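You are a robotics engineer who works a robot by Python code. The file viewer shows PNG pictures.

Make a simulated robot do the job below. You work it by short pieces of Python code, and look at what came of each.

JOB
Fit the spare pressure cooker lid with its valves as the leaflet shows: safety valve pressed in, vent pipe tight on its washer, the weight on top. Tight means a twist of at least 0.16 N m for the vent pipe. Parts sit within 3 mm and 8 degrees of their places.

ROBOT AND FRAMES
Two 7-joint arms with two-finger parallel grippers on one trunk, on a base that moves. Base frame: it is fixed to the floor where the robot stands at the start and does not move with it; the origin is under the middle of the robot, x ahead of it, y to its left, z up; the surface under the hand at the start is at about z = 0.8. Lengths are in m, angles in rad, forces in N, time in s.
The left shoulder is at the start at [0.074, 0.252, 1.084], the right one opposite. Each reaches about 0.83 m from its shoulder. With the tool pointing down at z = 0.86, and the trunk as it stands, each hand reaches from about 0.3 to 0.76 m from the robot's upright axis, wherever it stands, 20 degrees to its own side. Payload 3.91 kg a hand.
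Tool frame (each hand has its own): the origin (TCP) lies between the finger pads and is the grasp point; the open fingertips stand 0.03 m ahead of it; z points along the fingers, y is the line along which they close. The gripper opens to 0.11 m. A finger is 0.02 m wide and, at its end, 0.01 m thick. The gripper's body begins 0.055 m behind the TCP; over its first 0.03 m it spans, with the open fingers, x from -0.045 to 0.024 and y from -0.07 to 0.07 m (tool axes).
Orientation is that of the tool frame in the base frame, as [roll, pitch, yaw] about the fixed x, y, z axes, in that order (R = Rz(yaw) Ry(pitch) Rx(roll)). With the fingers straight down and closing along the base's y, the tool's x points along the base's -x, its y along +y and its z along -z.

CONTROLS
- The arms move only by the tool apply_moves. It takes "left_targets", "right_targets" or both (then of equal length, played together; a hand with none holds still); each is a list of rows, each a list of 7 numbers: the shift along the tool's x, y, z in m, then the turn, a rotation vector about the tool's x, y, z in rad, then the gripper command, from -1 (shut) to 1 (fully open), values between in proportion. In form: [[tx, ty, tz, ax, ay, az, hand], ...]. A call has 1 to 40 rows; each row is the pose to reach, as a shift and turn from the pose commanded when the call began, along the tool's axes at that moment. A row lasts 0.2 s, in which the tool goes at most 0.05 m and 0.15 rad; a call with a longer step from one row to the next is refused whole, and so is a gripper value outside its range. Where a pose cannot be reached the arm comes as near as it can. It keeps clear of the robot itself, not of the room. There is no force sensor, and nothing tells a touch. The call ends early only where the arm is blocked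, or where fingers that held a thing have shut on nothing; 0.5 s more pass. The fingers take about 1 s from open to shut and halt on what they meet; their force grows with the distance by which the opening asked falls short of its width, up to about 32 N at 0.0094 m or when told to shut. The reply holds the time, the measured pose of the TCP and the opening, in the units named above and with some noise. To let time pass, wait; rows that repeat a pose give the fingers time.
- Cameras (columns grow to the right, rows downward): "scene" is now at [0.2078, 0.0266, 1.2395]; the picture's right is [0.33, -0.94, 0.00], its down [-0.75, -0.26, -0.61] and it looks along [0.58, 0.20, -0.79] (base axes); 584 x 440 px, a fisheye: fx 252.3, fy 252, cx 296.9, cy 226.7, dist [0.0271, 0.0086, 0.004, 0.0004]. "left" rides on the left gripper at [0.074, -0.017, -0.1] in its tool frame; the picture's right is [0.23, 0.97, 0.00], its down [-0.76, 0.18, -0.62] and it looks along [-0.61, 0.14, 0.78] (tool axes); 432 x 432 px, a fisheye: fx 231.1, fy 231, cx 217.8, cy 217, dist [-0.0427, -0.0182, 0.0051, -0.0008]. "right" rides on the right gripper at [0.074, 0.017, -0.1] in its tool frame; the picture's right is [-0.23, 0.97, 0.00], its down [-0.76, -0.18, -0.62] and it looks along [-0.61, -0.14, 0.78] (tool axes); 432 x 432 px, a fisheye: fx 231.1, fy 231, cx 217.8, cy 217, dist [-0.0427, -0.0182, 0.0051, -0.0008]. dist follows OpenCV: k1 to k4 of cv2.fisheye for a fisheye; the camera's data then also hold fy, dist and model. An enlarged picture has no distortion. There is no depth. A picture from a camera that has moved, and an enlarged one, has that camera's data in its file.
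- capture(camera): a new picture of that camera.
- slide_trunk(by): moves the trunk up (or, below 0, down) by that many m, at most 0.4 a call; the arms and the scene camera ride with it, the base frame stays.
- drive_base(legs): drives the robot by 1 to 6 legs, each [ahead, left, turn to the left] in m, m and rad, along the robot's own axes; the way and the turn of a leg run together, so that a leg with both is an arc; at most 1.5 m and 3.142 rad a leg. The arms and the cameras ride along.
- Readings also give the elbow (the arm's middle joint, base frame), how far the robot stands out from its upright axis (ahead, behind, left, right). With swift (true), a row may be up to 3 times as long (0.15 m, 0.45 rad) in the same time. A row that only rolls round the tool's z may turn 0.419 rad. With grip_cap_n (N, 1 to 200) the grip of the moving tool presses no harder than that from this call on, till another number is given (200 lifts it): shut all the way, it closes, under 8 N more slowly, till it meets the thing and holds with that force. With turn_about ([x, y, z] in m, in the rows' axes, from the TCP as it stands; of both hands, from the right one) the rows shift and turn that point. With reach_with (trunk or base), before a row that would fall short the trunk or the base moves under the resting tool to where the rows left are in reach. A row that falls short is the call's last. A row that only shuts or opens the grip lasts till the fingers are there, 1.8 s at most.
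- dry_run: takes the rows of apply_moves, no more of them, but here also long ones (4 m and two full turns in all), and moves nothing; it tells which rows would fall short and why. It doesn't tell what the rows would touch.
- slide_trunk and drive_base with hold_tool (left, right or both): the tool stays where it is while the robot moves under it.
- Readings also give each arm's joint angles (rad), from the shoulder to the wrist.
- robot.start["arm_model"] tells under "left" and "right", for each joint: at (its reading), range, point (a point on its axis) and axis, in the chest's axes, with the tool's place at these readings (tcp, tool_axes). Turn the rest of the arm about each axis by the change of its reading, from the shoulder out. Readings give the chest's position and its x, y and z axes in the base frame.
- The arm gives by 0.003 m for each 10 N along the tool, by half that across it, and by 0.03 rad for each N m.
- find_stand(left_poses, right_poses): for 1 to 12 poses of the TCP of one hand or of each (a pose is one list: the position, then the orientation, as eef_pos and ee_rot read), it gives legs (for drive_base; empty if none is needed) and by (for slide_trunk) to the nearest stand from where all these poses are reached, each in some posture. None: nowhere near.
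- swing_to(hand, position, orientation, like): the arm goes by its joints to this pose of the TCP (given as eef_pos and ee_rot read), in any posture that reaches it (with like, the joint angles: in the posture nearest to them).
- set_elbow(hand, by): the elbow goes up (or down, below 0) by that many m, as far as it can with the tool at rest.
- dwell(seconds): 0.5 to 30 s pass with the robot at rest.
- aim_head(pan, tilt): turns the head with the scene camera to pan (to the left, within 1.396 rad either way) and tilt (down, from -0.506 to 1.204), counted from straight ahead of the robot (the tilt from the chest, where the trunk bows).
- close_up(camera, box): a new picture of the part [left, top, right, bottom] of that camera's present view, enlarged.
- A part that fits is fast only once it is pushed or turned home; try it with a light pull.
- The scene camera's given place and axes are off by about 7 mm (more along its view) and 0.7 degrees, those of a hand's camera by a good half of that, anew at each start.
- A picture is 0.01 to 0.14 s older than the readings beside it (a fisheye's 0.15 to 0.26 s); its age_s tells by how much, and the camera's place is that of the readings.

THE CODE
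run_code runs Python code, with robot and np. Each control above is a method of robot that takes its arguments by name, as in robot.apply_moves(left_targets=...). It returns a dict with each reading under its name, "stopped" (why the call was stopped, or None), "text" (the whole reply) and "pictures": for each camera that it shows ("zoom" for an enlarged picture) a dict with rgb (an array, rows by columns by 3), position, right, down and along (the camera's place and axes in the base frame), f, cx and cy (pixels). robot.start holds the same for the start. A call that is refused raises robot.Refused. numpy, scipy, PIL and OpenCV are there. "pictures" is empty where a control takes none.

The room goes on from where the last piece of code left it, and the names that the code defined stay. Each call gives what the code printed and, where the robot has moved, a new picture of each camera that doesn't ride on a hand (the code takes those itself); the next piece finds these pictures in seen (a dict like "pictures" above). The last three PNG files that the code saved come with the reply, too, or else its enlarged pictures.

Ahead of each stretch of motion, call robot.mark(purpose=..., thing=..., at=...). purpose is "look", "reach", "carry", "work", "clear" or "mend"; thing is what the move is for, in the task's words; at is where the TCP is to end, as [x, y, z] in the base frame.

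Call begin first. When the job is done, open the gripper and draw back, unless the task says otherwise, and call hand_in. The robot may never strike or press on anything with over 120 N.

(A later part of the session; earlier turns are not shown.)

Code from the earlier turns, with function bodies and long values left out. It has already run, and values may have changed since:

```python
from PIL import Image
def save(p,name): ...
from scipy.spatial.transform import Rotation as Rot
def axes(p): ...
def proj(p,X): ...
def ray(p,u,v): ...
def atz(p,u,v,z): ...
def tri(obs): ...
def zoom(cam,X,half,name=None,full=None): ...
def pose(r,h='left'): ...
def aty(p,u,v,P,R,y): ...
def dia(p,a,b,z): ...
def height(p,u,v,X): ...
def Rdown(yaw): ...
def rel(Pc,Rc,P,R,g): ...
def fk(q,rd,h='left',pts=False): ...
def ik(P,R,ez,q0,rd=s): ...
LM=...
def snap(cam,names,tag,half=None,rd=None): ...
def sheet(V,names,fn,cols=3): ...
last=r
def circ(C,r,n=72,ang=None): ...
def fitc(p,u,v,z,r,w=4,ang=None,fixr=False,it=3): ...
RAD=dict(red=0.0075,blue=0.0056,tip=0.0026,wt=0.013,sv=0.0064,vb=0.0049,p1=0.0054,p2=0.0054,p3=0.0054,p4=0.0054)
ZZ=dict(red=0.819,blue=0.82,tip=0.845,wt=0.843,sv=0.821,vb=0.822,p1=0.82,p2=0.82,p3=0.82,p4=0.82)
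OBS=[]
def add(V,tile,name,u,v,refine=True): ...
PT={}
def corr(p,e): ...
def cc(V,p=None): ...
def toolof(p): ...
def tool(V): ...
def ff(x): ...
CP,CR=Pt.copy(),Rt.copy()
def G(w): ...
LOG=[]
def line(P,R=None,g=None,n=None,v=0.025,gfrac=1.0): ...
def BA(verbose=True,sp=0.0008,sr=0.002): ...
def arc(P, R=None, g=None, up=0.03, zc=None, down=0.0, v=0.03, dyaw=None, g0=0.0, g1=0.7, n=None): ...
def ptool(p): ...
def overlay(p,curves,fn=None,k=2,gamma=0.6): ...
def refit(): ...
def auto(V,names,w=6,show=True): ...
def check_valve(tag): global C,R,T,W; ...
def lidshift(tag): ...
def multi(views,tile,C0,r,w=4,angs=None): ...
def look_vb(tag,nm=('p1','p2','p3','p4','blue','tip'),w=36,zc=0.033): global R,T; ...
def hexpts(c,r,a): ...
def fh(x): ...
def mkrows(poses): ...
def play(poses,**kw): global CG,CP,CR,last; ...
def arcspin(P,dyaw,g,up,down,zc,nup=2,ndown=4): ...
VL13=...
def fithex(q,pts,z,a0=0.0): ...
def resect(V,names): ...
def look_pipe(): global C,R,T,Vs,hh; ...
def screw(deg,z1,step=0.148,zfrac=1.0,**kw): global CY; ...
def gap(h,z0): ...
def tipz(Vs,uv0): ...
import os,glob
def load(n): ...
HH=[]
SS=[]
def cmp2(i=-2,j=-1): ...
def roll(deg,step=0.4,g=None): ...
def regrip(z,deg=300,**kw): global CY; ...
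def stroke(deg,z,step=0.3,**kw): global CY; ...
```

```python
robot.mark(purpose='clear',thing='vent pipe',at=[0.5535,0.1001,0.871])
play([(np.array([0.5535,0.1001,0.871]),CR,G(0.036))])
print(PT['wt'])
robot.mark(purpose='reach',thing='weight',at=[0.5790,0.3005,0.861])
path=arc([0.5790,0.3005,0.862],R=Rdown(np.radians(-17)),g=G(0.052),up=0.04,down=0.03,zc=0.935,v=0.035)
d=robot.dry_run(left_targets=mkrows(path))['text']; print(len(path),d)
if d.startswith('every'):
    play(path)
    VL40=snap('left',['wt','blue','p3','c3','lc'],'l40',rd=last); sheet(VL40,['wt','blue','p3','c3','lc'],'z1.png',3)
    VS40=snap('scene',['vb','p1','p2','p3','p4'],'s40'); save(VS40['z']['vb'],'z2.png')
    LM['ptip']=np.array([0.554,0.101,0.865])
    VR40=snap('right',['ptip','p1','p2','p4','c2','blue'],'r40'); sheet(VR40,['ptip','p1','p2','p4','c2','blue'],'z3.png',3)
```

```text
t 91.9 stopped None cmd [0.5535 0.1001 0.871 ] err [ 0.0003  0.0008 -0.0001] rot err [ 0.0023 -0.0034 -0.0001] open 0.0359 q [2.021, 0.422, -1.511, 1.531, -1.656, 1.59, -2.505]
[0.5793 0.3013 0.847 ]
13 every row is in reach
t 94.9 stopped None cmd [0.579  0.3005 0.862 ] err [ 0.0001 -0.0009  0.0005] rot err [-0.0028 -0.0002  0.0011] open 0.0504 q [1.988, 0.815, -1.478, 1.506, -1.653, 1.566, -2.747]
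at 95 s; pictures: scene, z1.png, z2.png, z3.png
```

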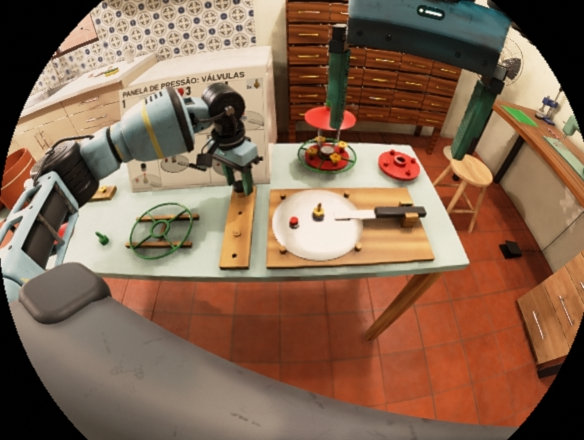

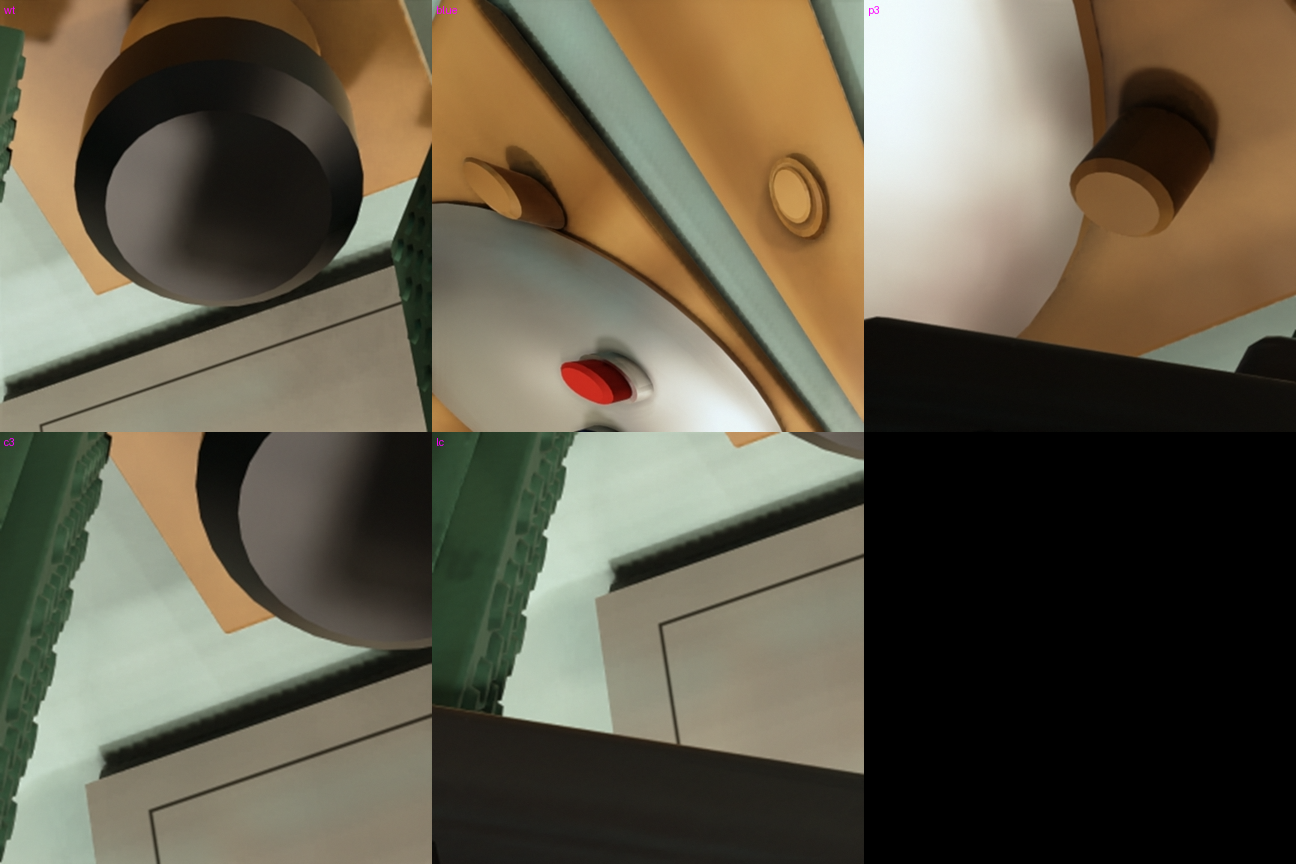

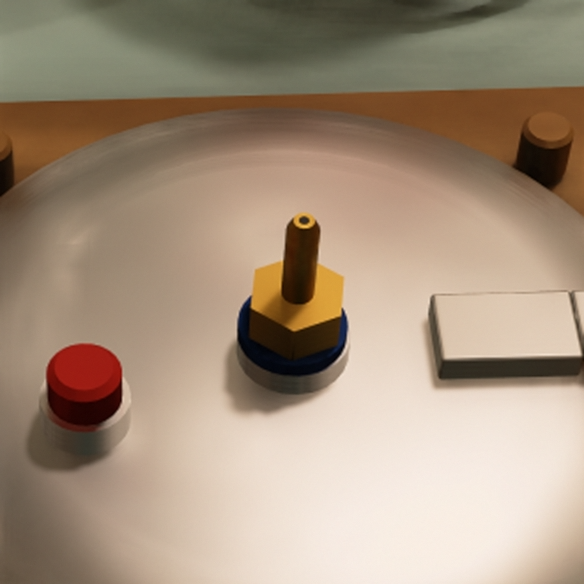

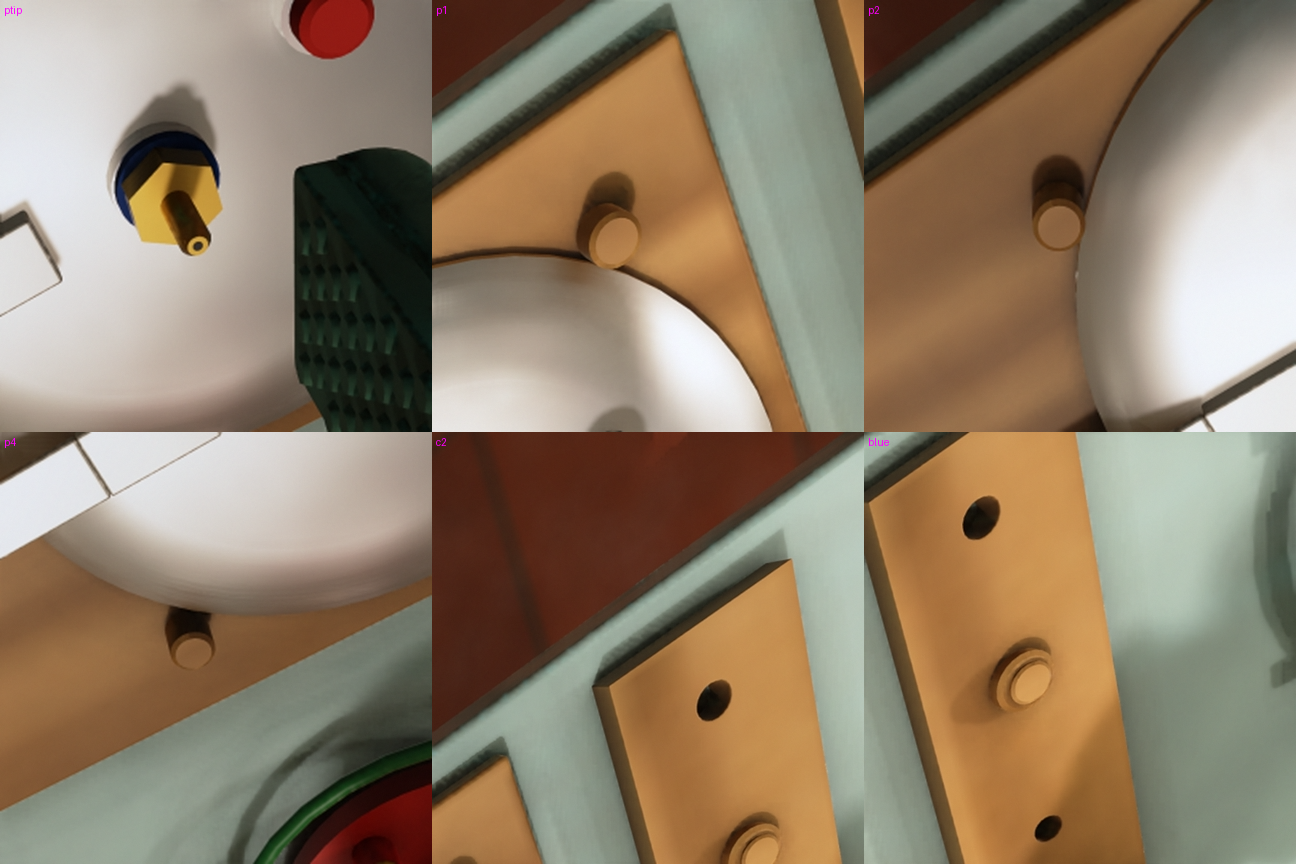

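```python
OBS[:]=[o for o in OBS if not(o[0]['tag']=='l13' and o[2]=='wt')]
q=cc(VL13,VL13['z']['wt']); r_=fitc(q,612-432,238,0.848,0.013,w=6,it=5); print(r_); OBS.append((VL13,VL13['z']['wt'],'wt',*r_[0]))
q=cc(VL40,VL40['z']['wt']); r_=fitc(q,218,208,0.848,0.013,w=6,it=5); print(r_); OBS.append((VL40,VL40['z']['wt'],'wt',*r_[0]))
auto(VL40,['blue','p3']); add(VL40,'c3','c3',226,634); add(VL40,'lc','lc',659.5,624)
auto(VS40,['p1','p2','p3','p4']); auto(VR40,['p1','p2','p4','blue'])
RAD['ptip']=0.0025; ZZ['ptip']=0.875
add(VS40,'vb','ptip',303.5,220.5); add(VR40,'ptip','ptip',197,245.5)
BA(False); print(PT['wt'],PT['ptip'],PT['c3'])
T,R=tool(VL40); wT=R.T@(PT['wt']-T); print('T',T,T-CP,Rot.from_matrix(R@CR.T).as_rotvec(),'weight in tool',wT)
h40=zoom('left',T+R@[0,0,0.025],60,None,VL40['full']); q=ptool(h40); print(fitc(q,*proj(q,wT),wT[2],0.013,w=3))
overlay(q,[circ(wT,0.013,36),circ(wT+[0,0,0.004],0.017,36),circ(wT+[0,0,0.015],0.017,36),circ(wT+[0,0,PT['wt'][2]-PT['c3'][2]],0.014,36)],'z1.png')
zp=zoom('left',PT['ptip'],25,'z2.png',VL40['full'])
```

```text
(array([177.5465, 245.5811]), np.float64(0.013405206802514296), 0.2154399450019773, array([0.5792, 0.2996, 0.848 ]))
(array([218.1239, 210.7518]), np.float64(0.012993102563603006), 0.239595146042951, array([0.5781, 0.301 , 0.848 ]))
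l40 blue [5.1 9.2] 5.83 0.15 True
l40 p3 [ 9.  -6.6] 5.48 0.11 True
s40 p1 [-0.1  0.4] 5.59 0.24 True
s40 p2 [0.2 0.4] 5.59 0.01 True
s40 p3 [-0.  -0.1] 5.67 0.24 True
s40 p4 [0.1 0.1] 5.6 0.24 True
r40 p1 [-0.5 -0.2] 5.59 0.01 True
r40 p2 [-0.4 -0.1] 5.6 0.0 True
r40 p4 [-0.5  0.1] 5.57 0.01 True
r40 blue [-0.1  0.7] 5.75 0.15 True
s40 ptip [ 0.2 -0.3] 2.46 0.02
r40 ptip [0.4 0.1] 2.52 0.01
rms 0.40718365253457217 [('l1', 'c1', array([2.3, 0.5])), ('l1', 'c2', array([-0.2, -2. ])), ('l1', 'c2b', array([-1.4,  2.2]))]
[0.5769 0.3013 0.851 ] [0.5544 0.1006 0.8744] [0.6147 0.2794 0.8154]
T [0.5779 0.3015 0.8649] [-0.0011  0.001   0.0029] [-0.0036  0.0004  0.003 ] weight in tool [ 0.0009 -0.0005  0.0139]
(array([215.2904, 248.8004]), np.float64(0.012963815565208195), 0.010713323020096102, array([ 0.0009, -0.0005,  0.0139]))
at 95 s; pictures: z1.png, z2.png
```

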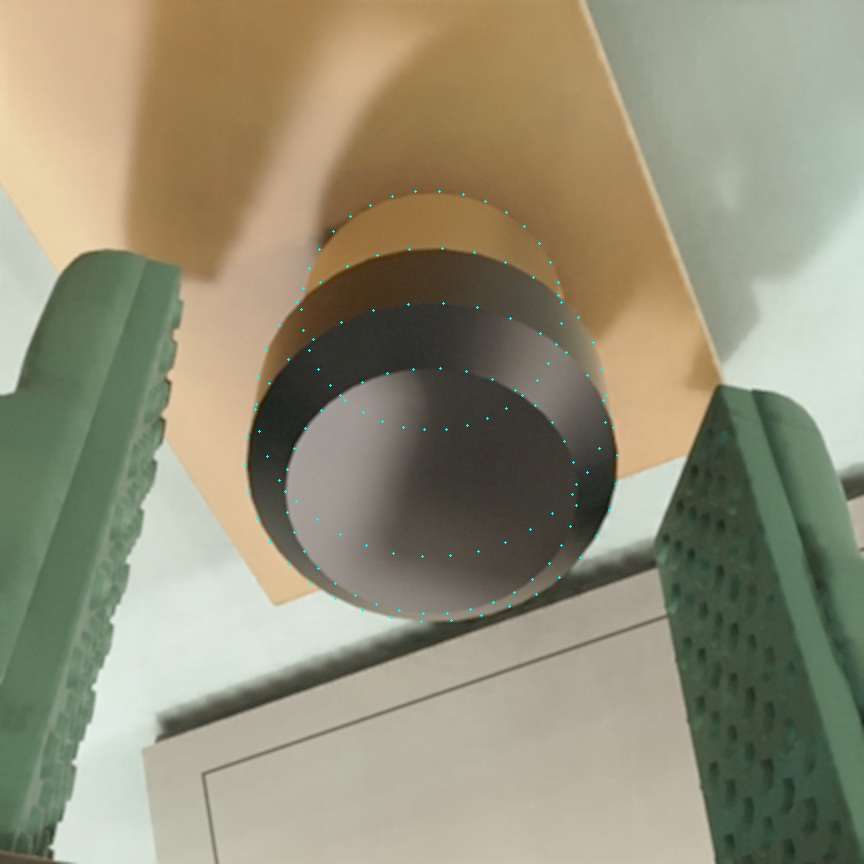

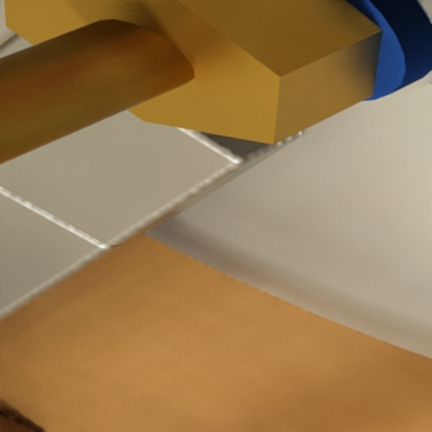

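```python
Pg=CP+CR@[0.0011,-0.0005,0]
play([(Pg,CR,-1)],grip_cap_n=18)
VL41=snap('left',['wt','blue','p3'],'l41',rd=last); resect(VL41,['wt','blue','p3'])
T,R=tool(VL41); wT=R.T@(PT['wt']-T); print('T',T,T-CP,'weight in tool',wT)
h41=zoom('left',T+R@[0,0,0.025],60,None,VL41['full']); q=ptool(h41); print(fitc(q,*proj(q,wT),wT[2],0.013,w=4))
if 0.031<last['left_opening']<0.035:
    robot.mark(purpose='carry',thing='weight',at=[0.5546,0.0998,0.899])
    path=arc([0.5546,0.0998,0.930],up=0.035,down=0.006,zc=0.955,v=0.035); print(np.array([p[0] for p in path]))
    d=robot.dry_run(left_targets=mkrows(path))['text']; print(d)
    if d.startswith('every'):
        play(path)
        nm=['p1','p2','p3','p4']
        VL42=snap('left',nm,'l42',rd=last); sheet(VL42,nm,'z3.png',4); resect(VL42,nm[:3])
        T,R=tool(VL42); print('T',T,T-CP,Rot.from_matrix(R@CR.T).as_rotvec())
        h42=zoom('left',T+R@[0,0,0.04],60,None,VL42['full']); q=ptool(h42); r_=fitc(q,*proj(q,wT),wT[2],0.013,w=4); print(r_); C=r_[3]
        B=R.T@(PT['ptip']-T); B2=R.T@(PT['ptip']-[0,0,0.0398]-T); print('tip in tool',B)
        overlay(q,[circ(C,0.013,36),circ(C+[0,0,0.015],0.017,36),circ(C+[0,0,0.0356],0.014,36),circ(B2,0.014,36)],'z1.png')
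        VS42=snap('scene',['ptip','p1','p2','p4'],'s42'); resect(VS42,['p1','p2'])
        W=T+R@C; Wb=T+R@(C+[0,0,0.0356]); print('weight bottom',Wb,'tip',PT['ptip'])
        overlay(cc(VS42,VS42['z']['ptip']),[circ(W,0.013,24),circ(W-[0,0,0.015],0.017,36),circ(Wb,0.014,36),circ(PT['ptip']-[0,0,0.0398],0.014,36)],'z2.png')
```

```text
t 96.0 stopped None cmd [0.5778 0.3003 0.862 ] err [-0.0019 -0.0007 -0.0012] rot err [-0.0025  0.0008  0.0011] open 0.033 q [1.984, 0.817, -1.478, 1.515, -1.655, 1.564, -2.742]
l41 ['wt', 'p3'] [ 0.1 -0.  -0.1 -0. ]
T [0.5758 0.3018 0.8629] [-0.002   0.0015  0.0009] weight in tool [-0.0012 -0.0001  0.0119]
(array([218.2985, 272.7086]), np.float64(0.013096668472459813), 0.027323289343230136, array([-0.0012, -0.0001,  0.0119]))
[[0.5778 0.3003 0.8672]
 [0.5778 0.3003 0.8816]
 [0.5777 0.2995 0.9033]
 [0.5757 0.2823 0.9235]
 [0.5724 0.254  0.9355]
 [0.5688 0.2222 0.9426]
 [0.565  0.1898 0.9462]
 [0.5615 0.1591 0.9473]
 [0.5583 0.132  0.9462]
 [0.5559 0.1107 0.9428]
 [0.5546 0.0998 0.9352]
 [0.5546 0.0998 0.93  ]]
every row is in reach
t 98.9 stopped None cmd [0.5546 0.0998 0.93  ] err [-0.0008 -0.0002  0.0012] rot err [-0.0028 -0.0002  0.0011] open 0.033 q [2.121, 0.417, -1.471, 1.52, -1.567, 1.67, -2.332]
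l42 ['p1', 'p2', 'p3'] [ 0.1  0.4 -0.2 -0.1  0.2 -0.2]
T [0.5542 0.1001 0.9313] [-0.0004  0.0003  0.0013] [-0.0036  0.001   0.003 ]
(array([214.7998, 312.9183]), np.float64(0.01307904657463017), 0.23905461125818203, array([-0.0012, -0.0001,  0.0119]))
tip in tool [-0.      0.0007  0.0569]
s42 ['p2'] [-0. -0.]
weight bottom [0.5553 0.0996 0.8838] tip [0.5544 0.1006 0.8744]
at 99 s; pictures: scene, z3.png, z1.png, z2.png
```

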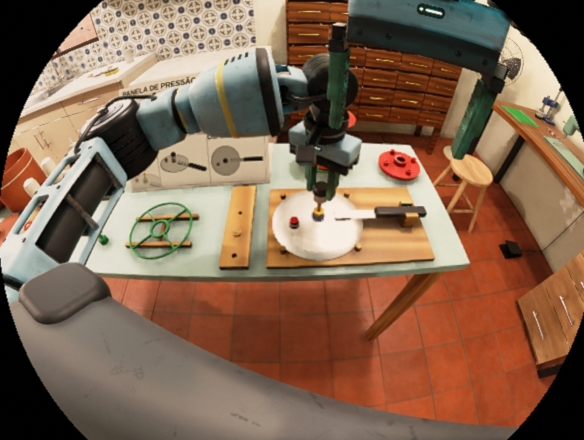

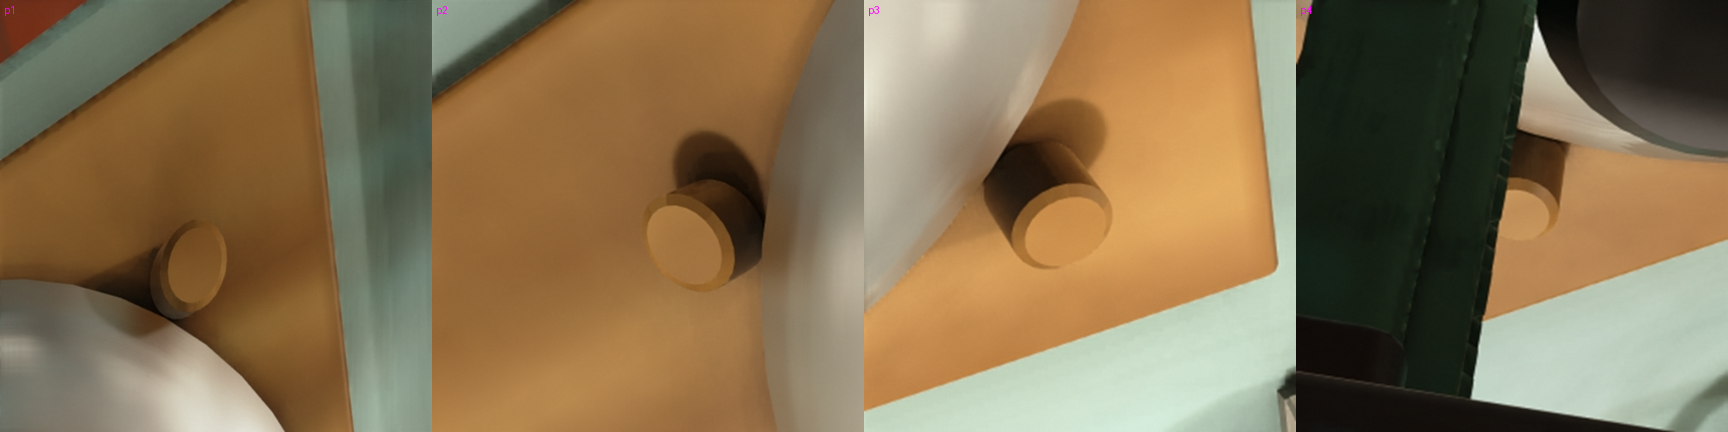

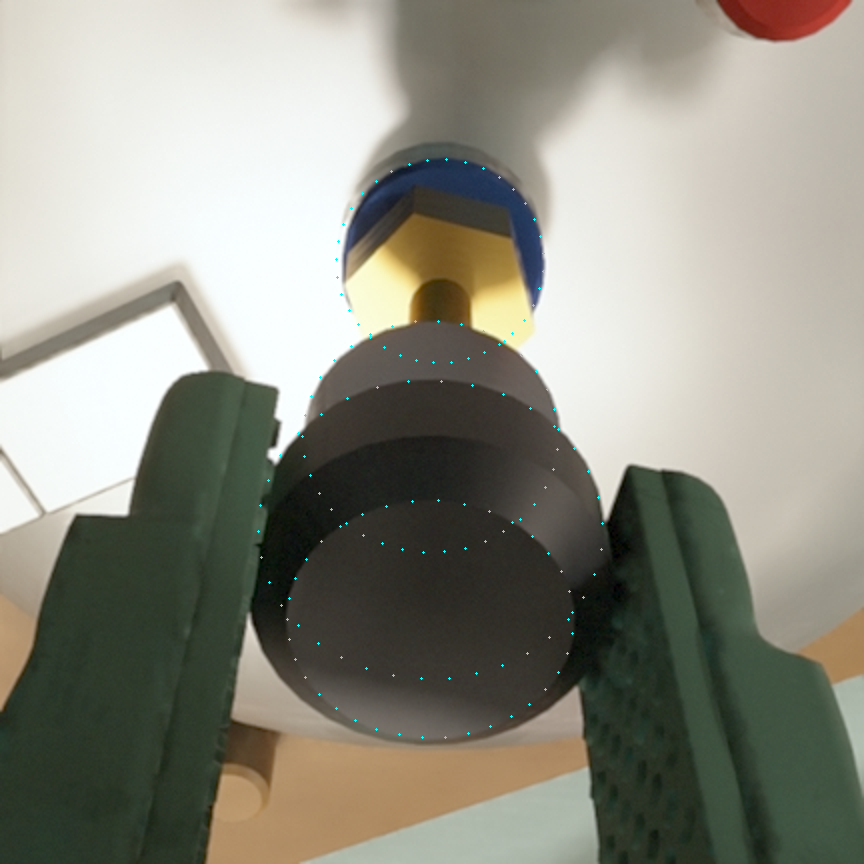

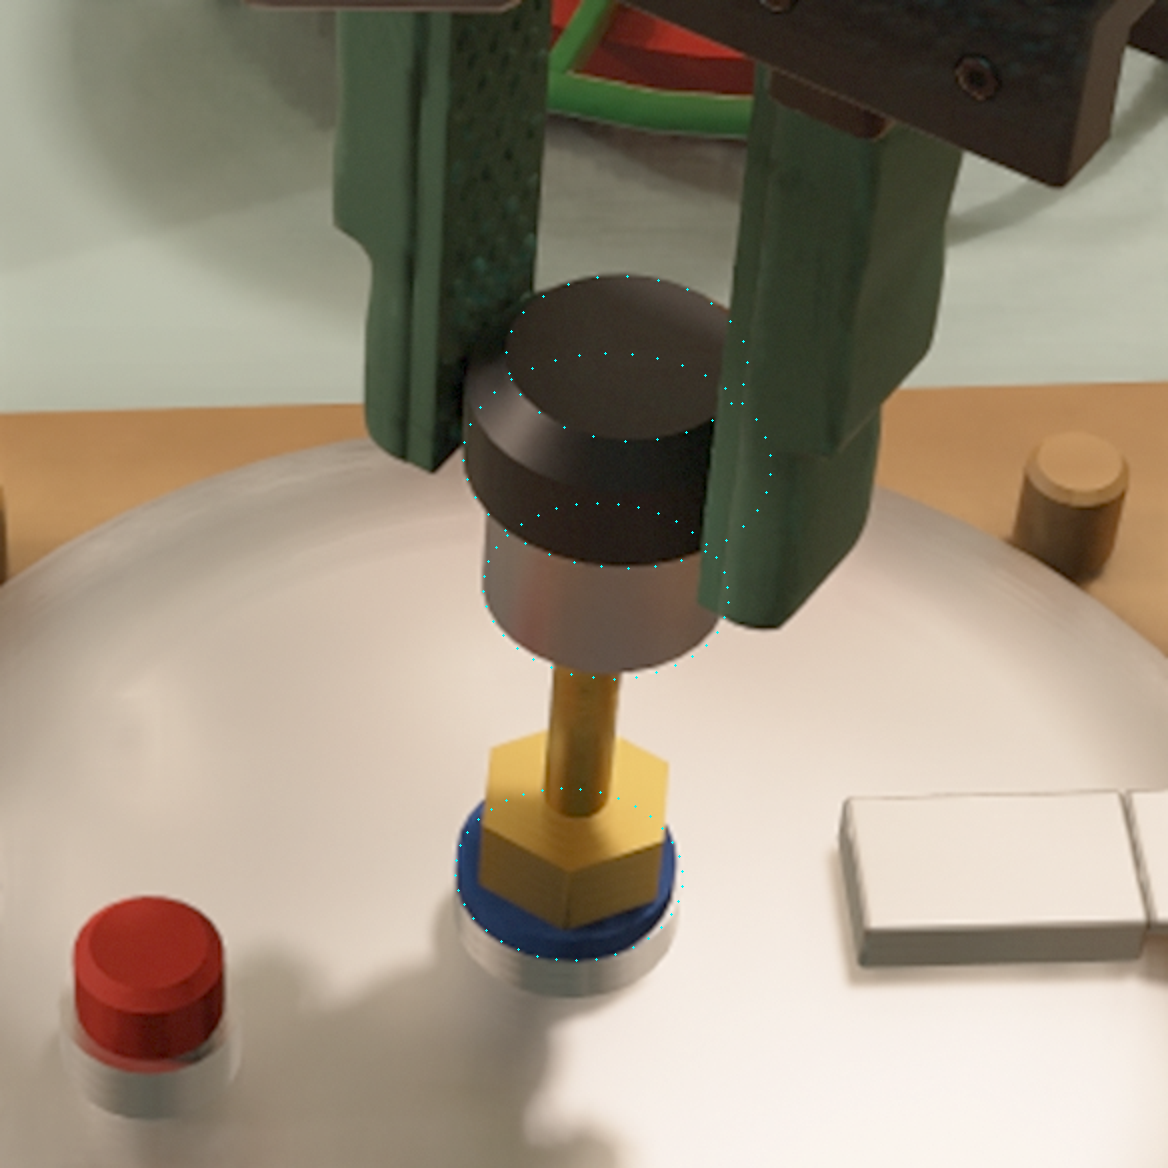

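```python
play([(np.array([0.5538,0.1005,z]),CR,-1) for z in (0.927,0.923,0.9195,0.916,0.911,0.906,0.902,0.899,0.8975)])
def look_wt(tag):
    global T,R,C
    nm=['p1','p2','p3']
    V=snap('left',nm,'l'+tag,rd=last); resect(V,nm)
    T,R=tool(V); print('T',T,T-CP,Rot.from_matrix(R@CR.T).as_rotvec())
    h=zoom('left',T+R@[0,0,0.04],60,None,V['full']); q=ptool(h); r_=fitc(q,*proj(q,wT),wT[2],0.013,w=4); print(r_); C=r_[3]
    B2=R.T@(PT['ptip']-[0,0,0.0398]-T)
    overlay(q,[circ(C,0.013,36),circ(C+[0,0,0.0356],0.014,36),circ(B2,0.014,36)],'z1.png')
    S=snap('scene',['ptip','p2'],'s'+tag); resect(S,['p2'])
    W=T+R@C; Wb=T+R@(C+[0,0,0.0353]); print('weight bottom',Wb,'tip',PT['ptip'])
    overlay(cc(S,S['z']['ptip']),[circ(W,0.013,24),circ(Wb,0.014,36),circ(PT['ptip']-[0,0,0.0398],0.014,36)],'z2.png')
look_wt('43')
Image.open(glob.glob('pics/007_*.png')[0]).crop((275,240,395,335)).resize((960,760),Image.BICUBIC).save('z3.png')
```

```text
t 100.7 stopped None cmd [0.5538 0.1005 0.8975] err [-0.001  -0.0002  0.0019] rot err [-0.0028 -0.0002  0.0011] open 0.033 q [2.073, 0.422, -1.496, 1.531, -1.607, 1.627, -2.33]
l43 ['p1', 'p2', 'p3'] [ 0.1  0.2 -0.1 -0.   0.  -0.1]
T [0.5533 0.1009 0.9006] [-0.0005  0.0004  0.0031] [-0.0043  0.      0.0023]
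(array([215.0432, 305.9768]), np.float64(0.013111810427101004), 0.242254266301126, array([-0.0013, -0.    ,  0.0119]))
s43 ['p2'] [ 0. -0.]
weight bottom [0.5545 0.1003 0.8534] tip [0.5544 0.1006 0.8744]
at 101 s; pictures: scene, z1.png, z2.png, z3.png
```

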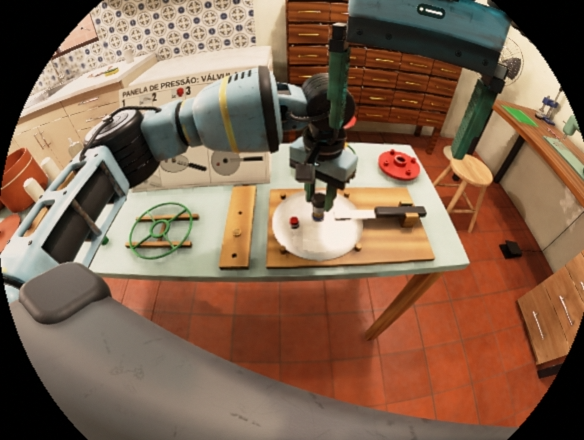

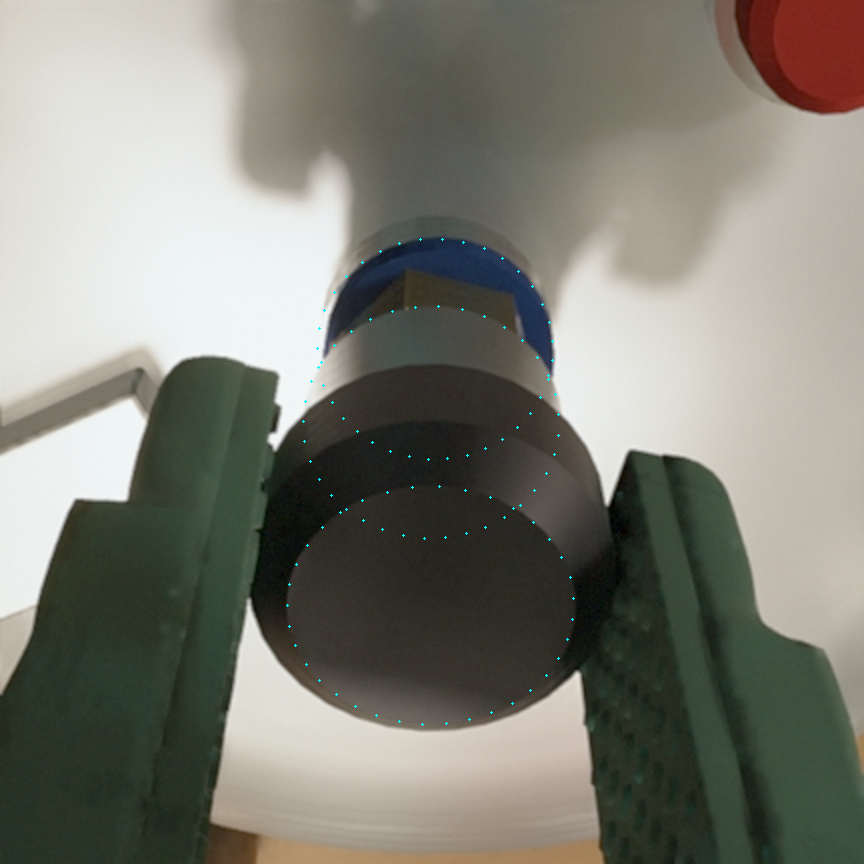

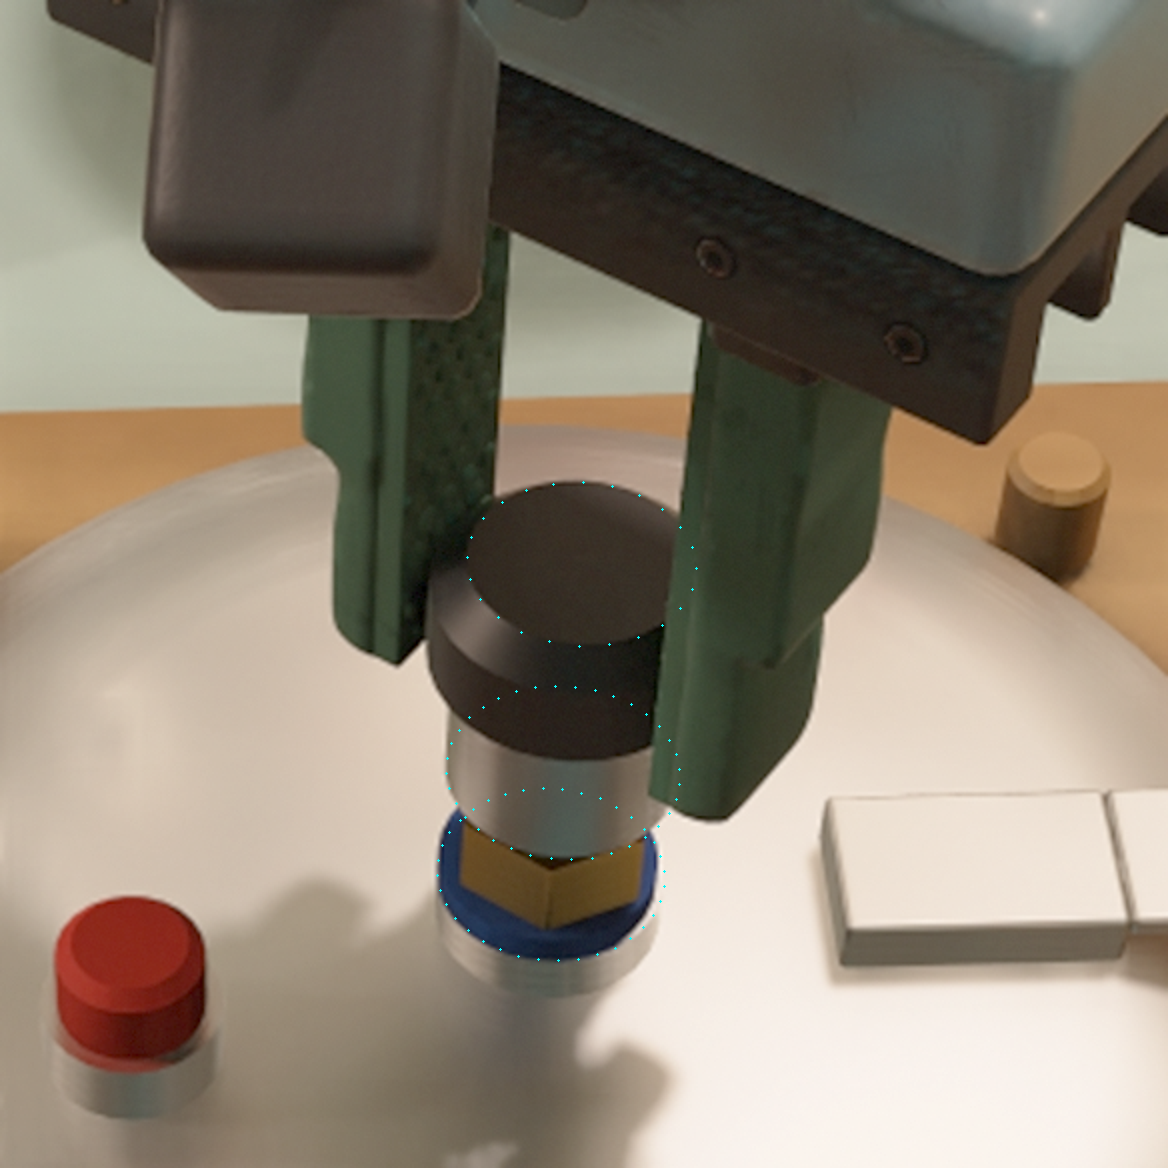

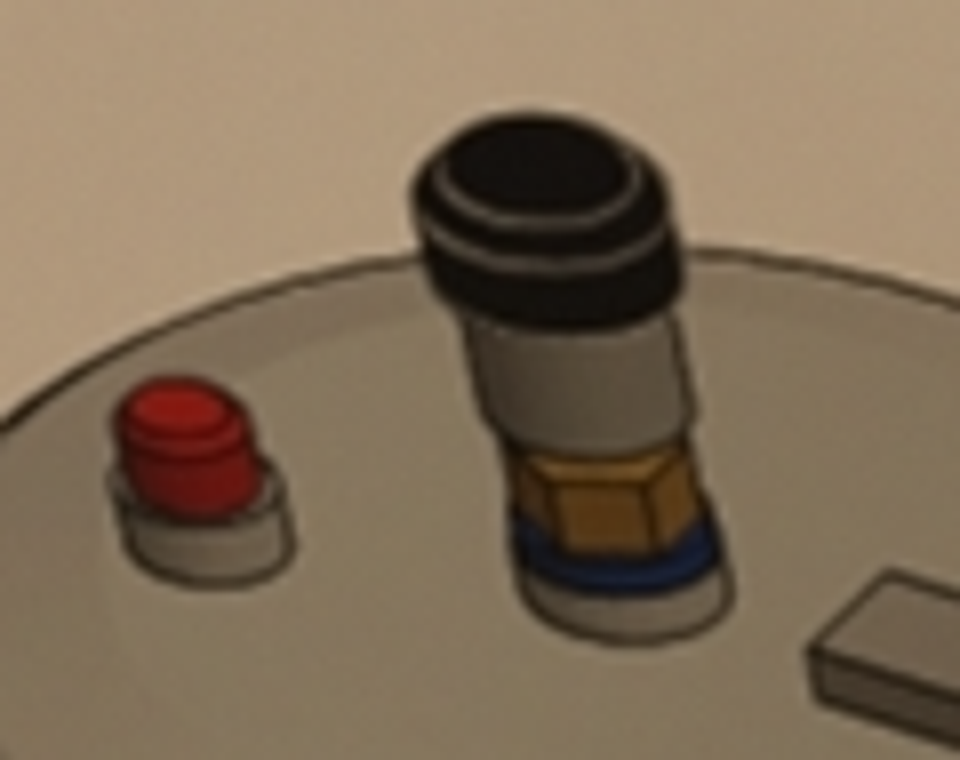

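```python
robot.mark(purpose='clear',thing='weight',at=[0.50,0.20,0.99])
play([(np.array([0.5538,0.1005,0.899]),CR,G(0.05))])
path=arc([0.50,0.20,0.99],g=1.0,up=0.04,down=0.0,zc=0.985,v=0.035,g1=1.0)
d=robot.dry_run(left_targets=mkrows(path))['text']; print(len(path),d)
if d.startswith('every'):
    play(path)
    S=snap('scene',['ptip','p1','p2','p4','sv'],'s50'); resect(S,['p1','p2','p4'])
    Rr=snap('right',['ptip','p1','p2','p4','sv'],'r50'); resect(Rr,['p1','p2','p4'])
    L=snap('left',['ptip','p1','p2','p3','sv','blue'],'l50'); resect(L,['p1','p3','blue'])
    Wt=np.array([0.5544,0.1006,0.8885])
    print(multi([S,Rr],'ptip',Wt,0.013,w=5))
    overlay(cc(S,S['z']['ptip']),[circ(Wt,0.013,24),circ(Wt-[0,0,0.0353],0.014,36),circ(PT['ptip']-[0,0,0.0398],0.014,36)],'z1.png')
    sheet(L,['ptip','sv'],'z2.png',2); sheet(Rr,['ptip','sv'],'z3.png',2)
```

```text
t 101.3 stopped None cmd [0.5538 0.1005 0.899 ] err [ 0.0002 -0.0022 -0.0013] rot err [-0.0028 -0.0002  0.0011] open 0.05 q [2.072, 0.424, -1.496, 1.534, -1.609, 1.625, -2.328]
8 every row is in reach
t 103.4 stopped None cmd [0.5  0.2  0.99] err [ 0.0004  0.001  -0.0006] rot err [ 0.0022 -0.0017  0.0011] open 0.1097 q [2.203, 0.738, -1.398, 1.82, -1.445, 1.782, -2.334]
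s50 ['p1', 'p2', 'p4'] [-0.  0. -0. -0.  0.  0.]
r50 ['p1', 'p2', 'p4'] [ 0.1  0.1 -0.1  0.   0.1 -0.1]
l50 ['p1', 'p3', 'blue'] [-0.2  0.  -0.  -0.2  0.1  0.1]
s50 13.05 0.27 [0.5549 0.1005 0.8885]
r50 13.04 0.0 [0.5546 0.1004 0.8885]
(array([0.5542, 0.1003, 0.8893]), [0.0, 0.0])
at 103 s; pictures: scene, z1.png, z2.png, z3.png
```

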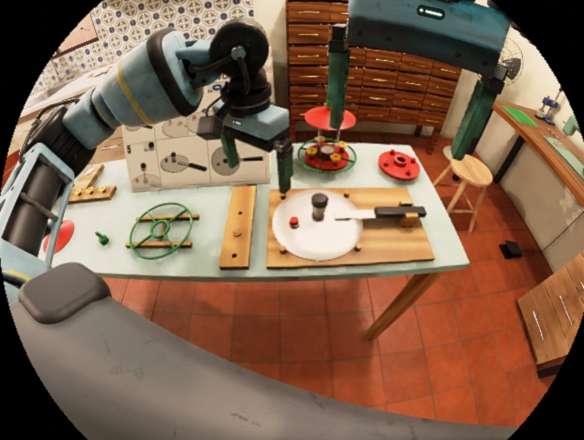

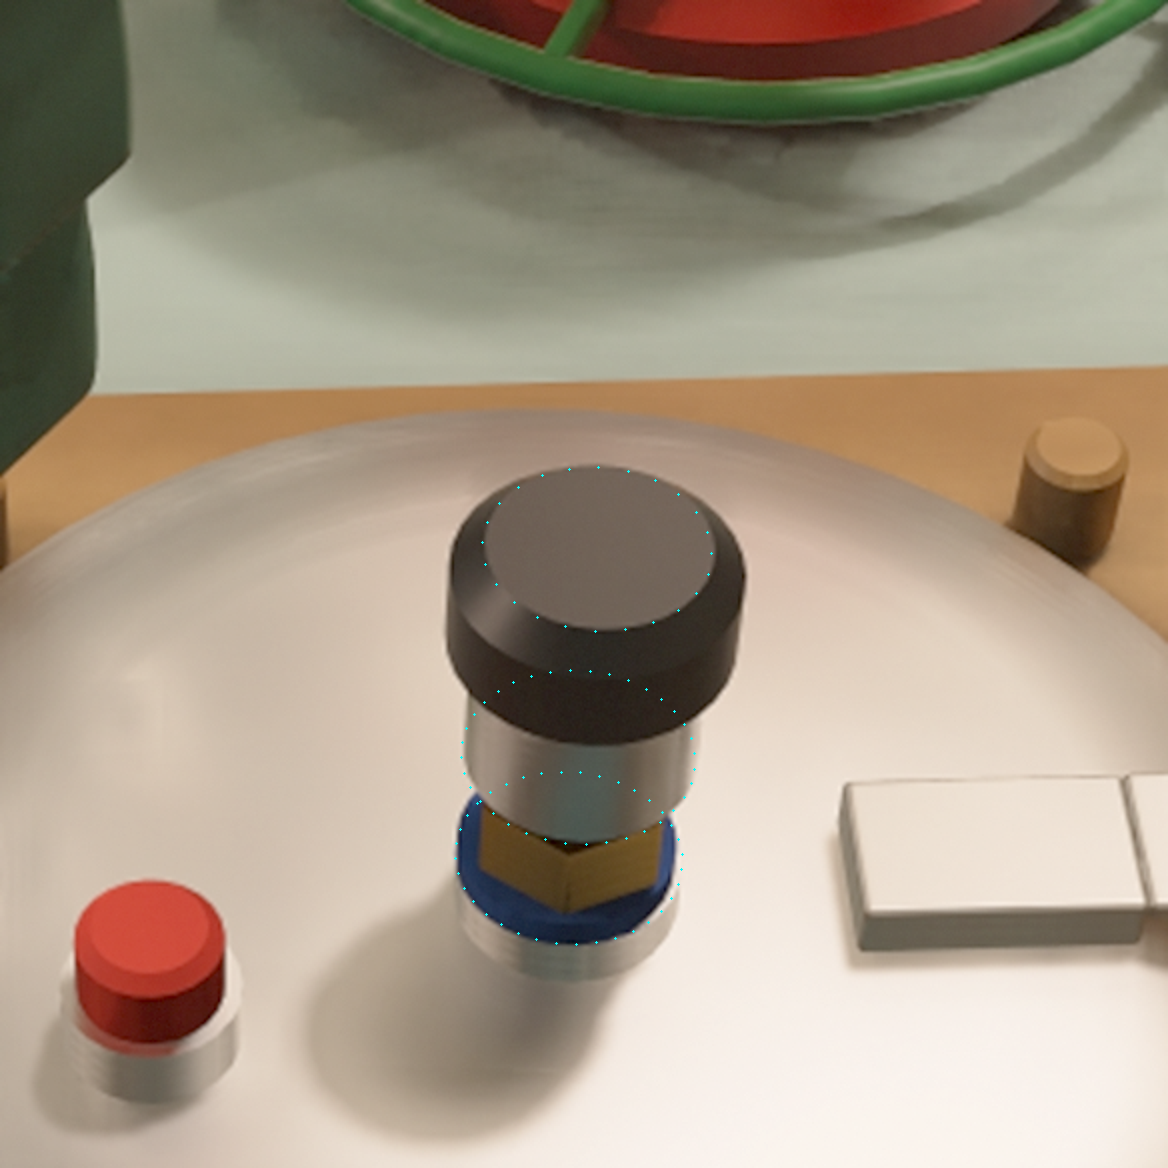

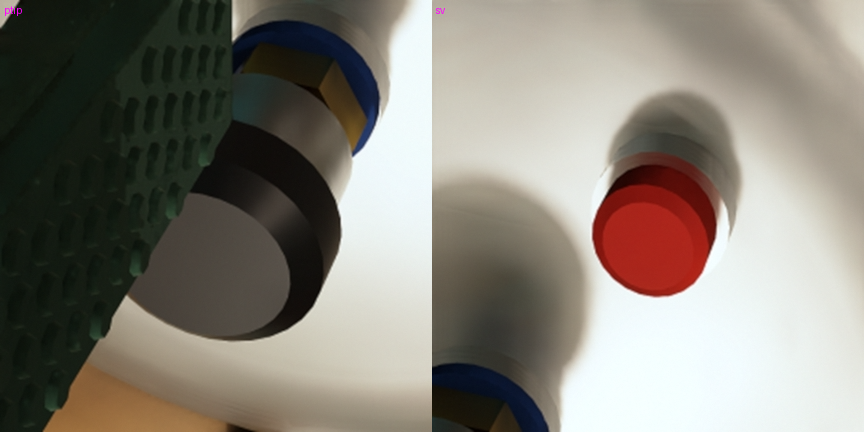

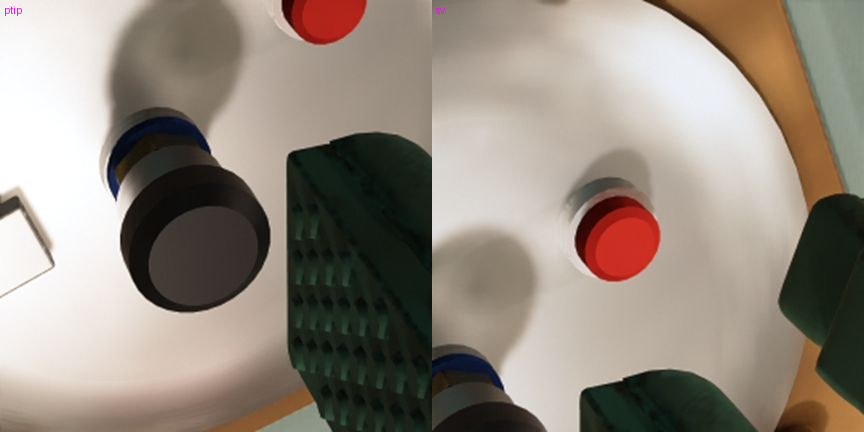

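Request:
hand_in()

```text
Handed in.
```

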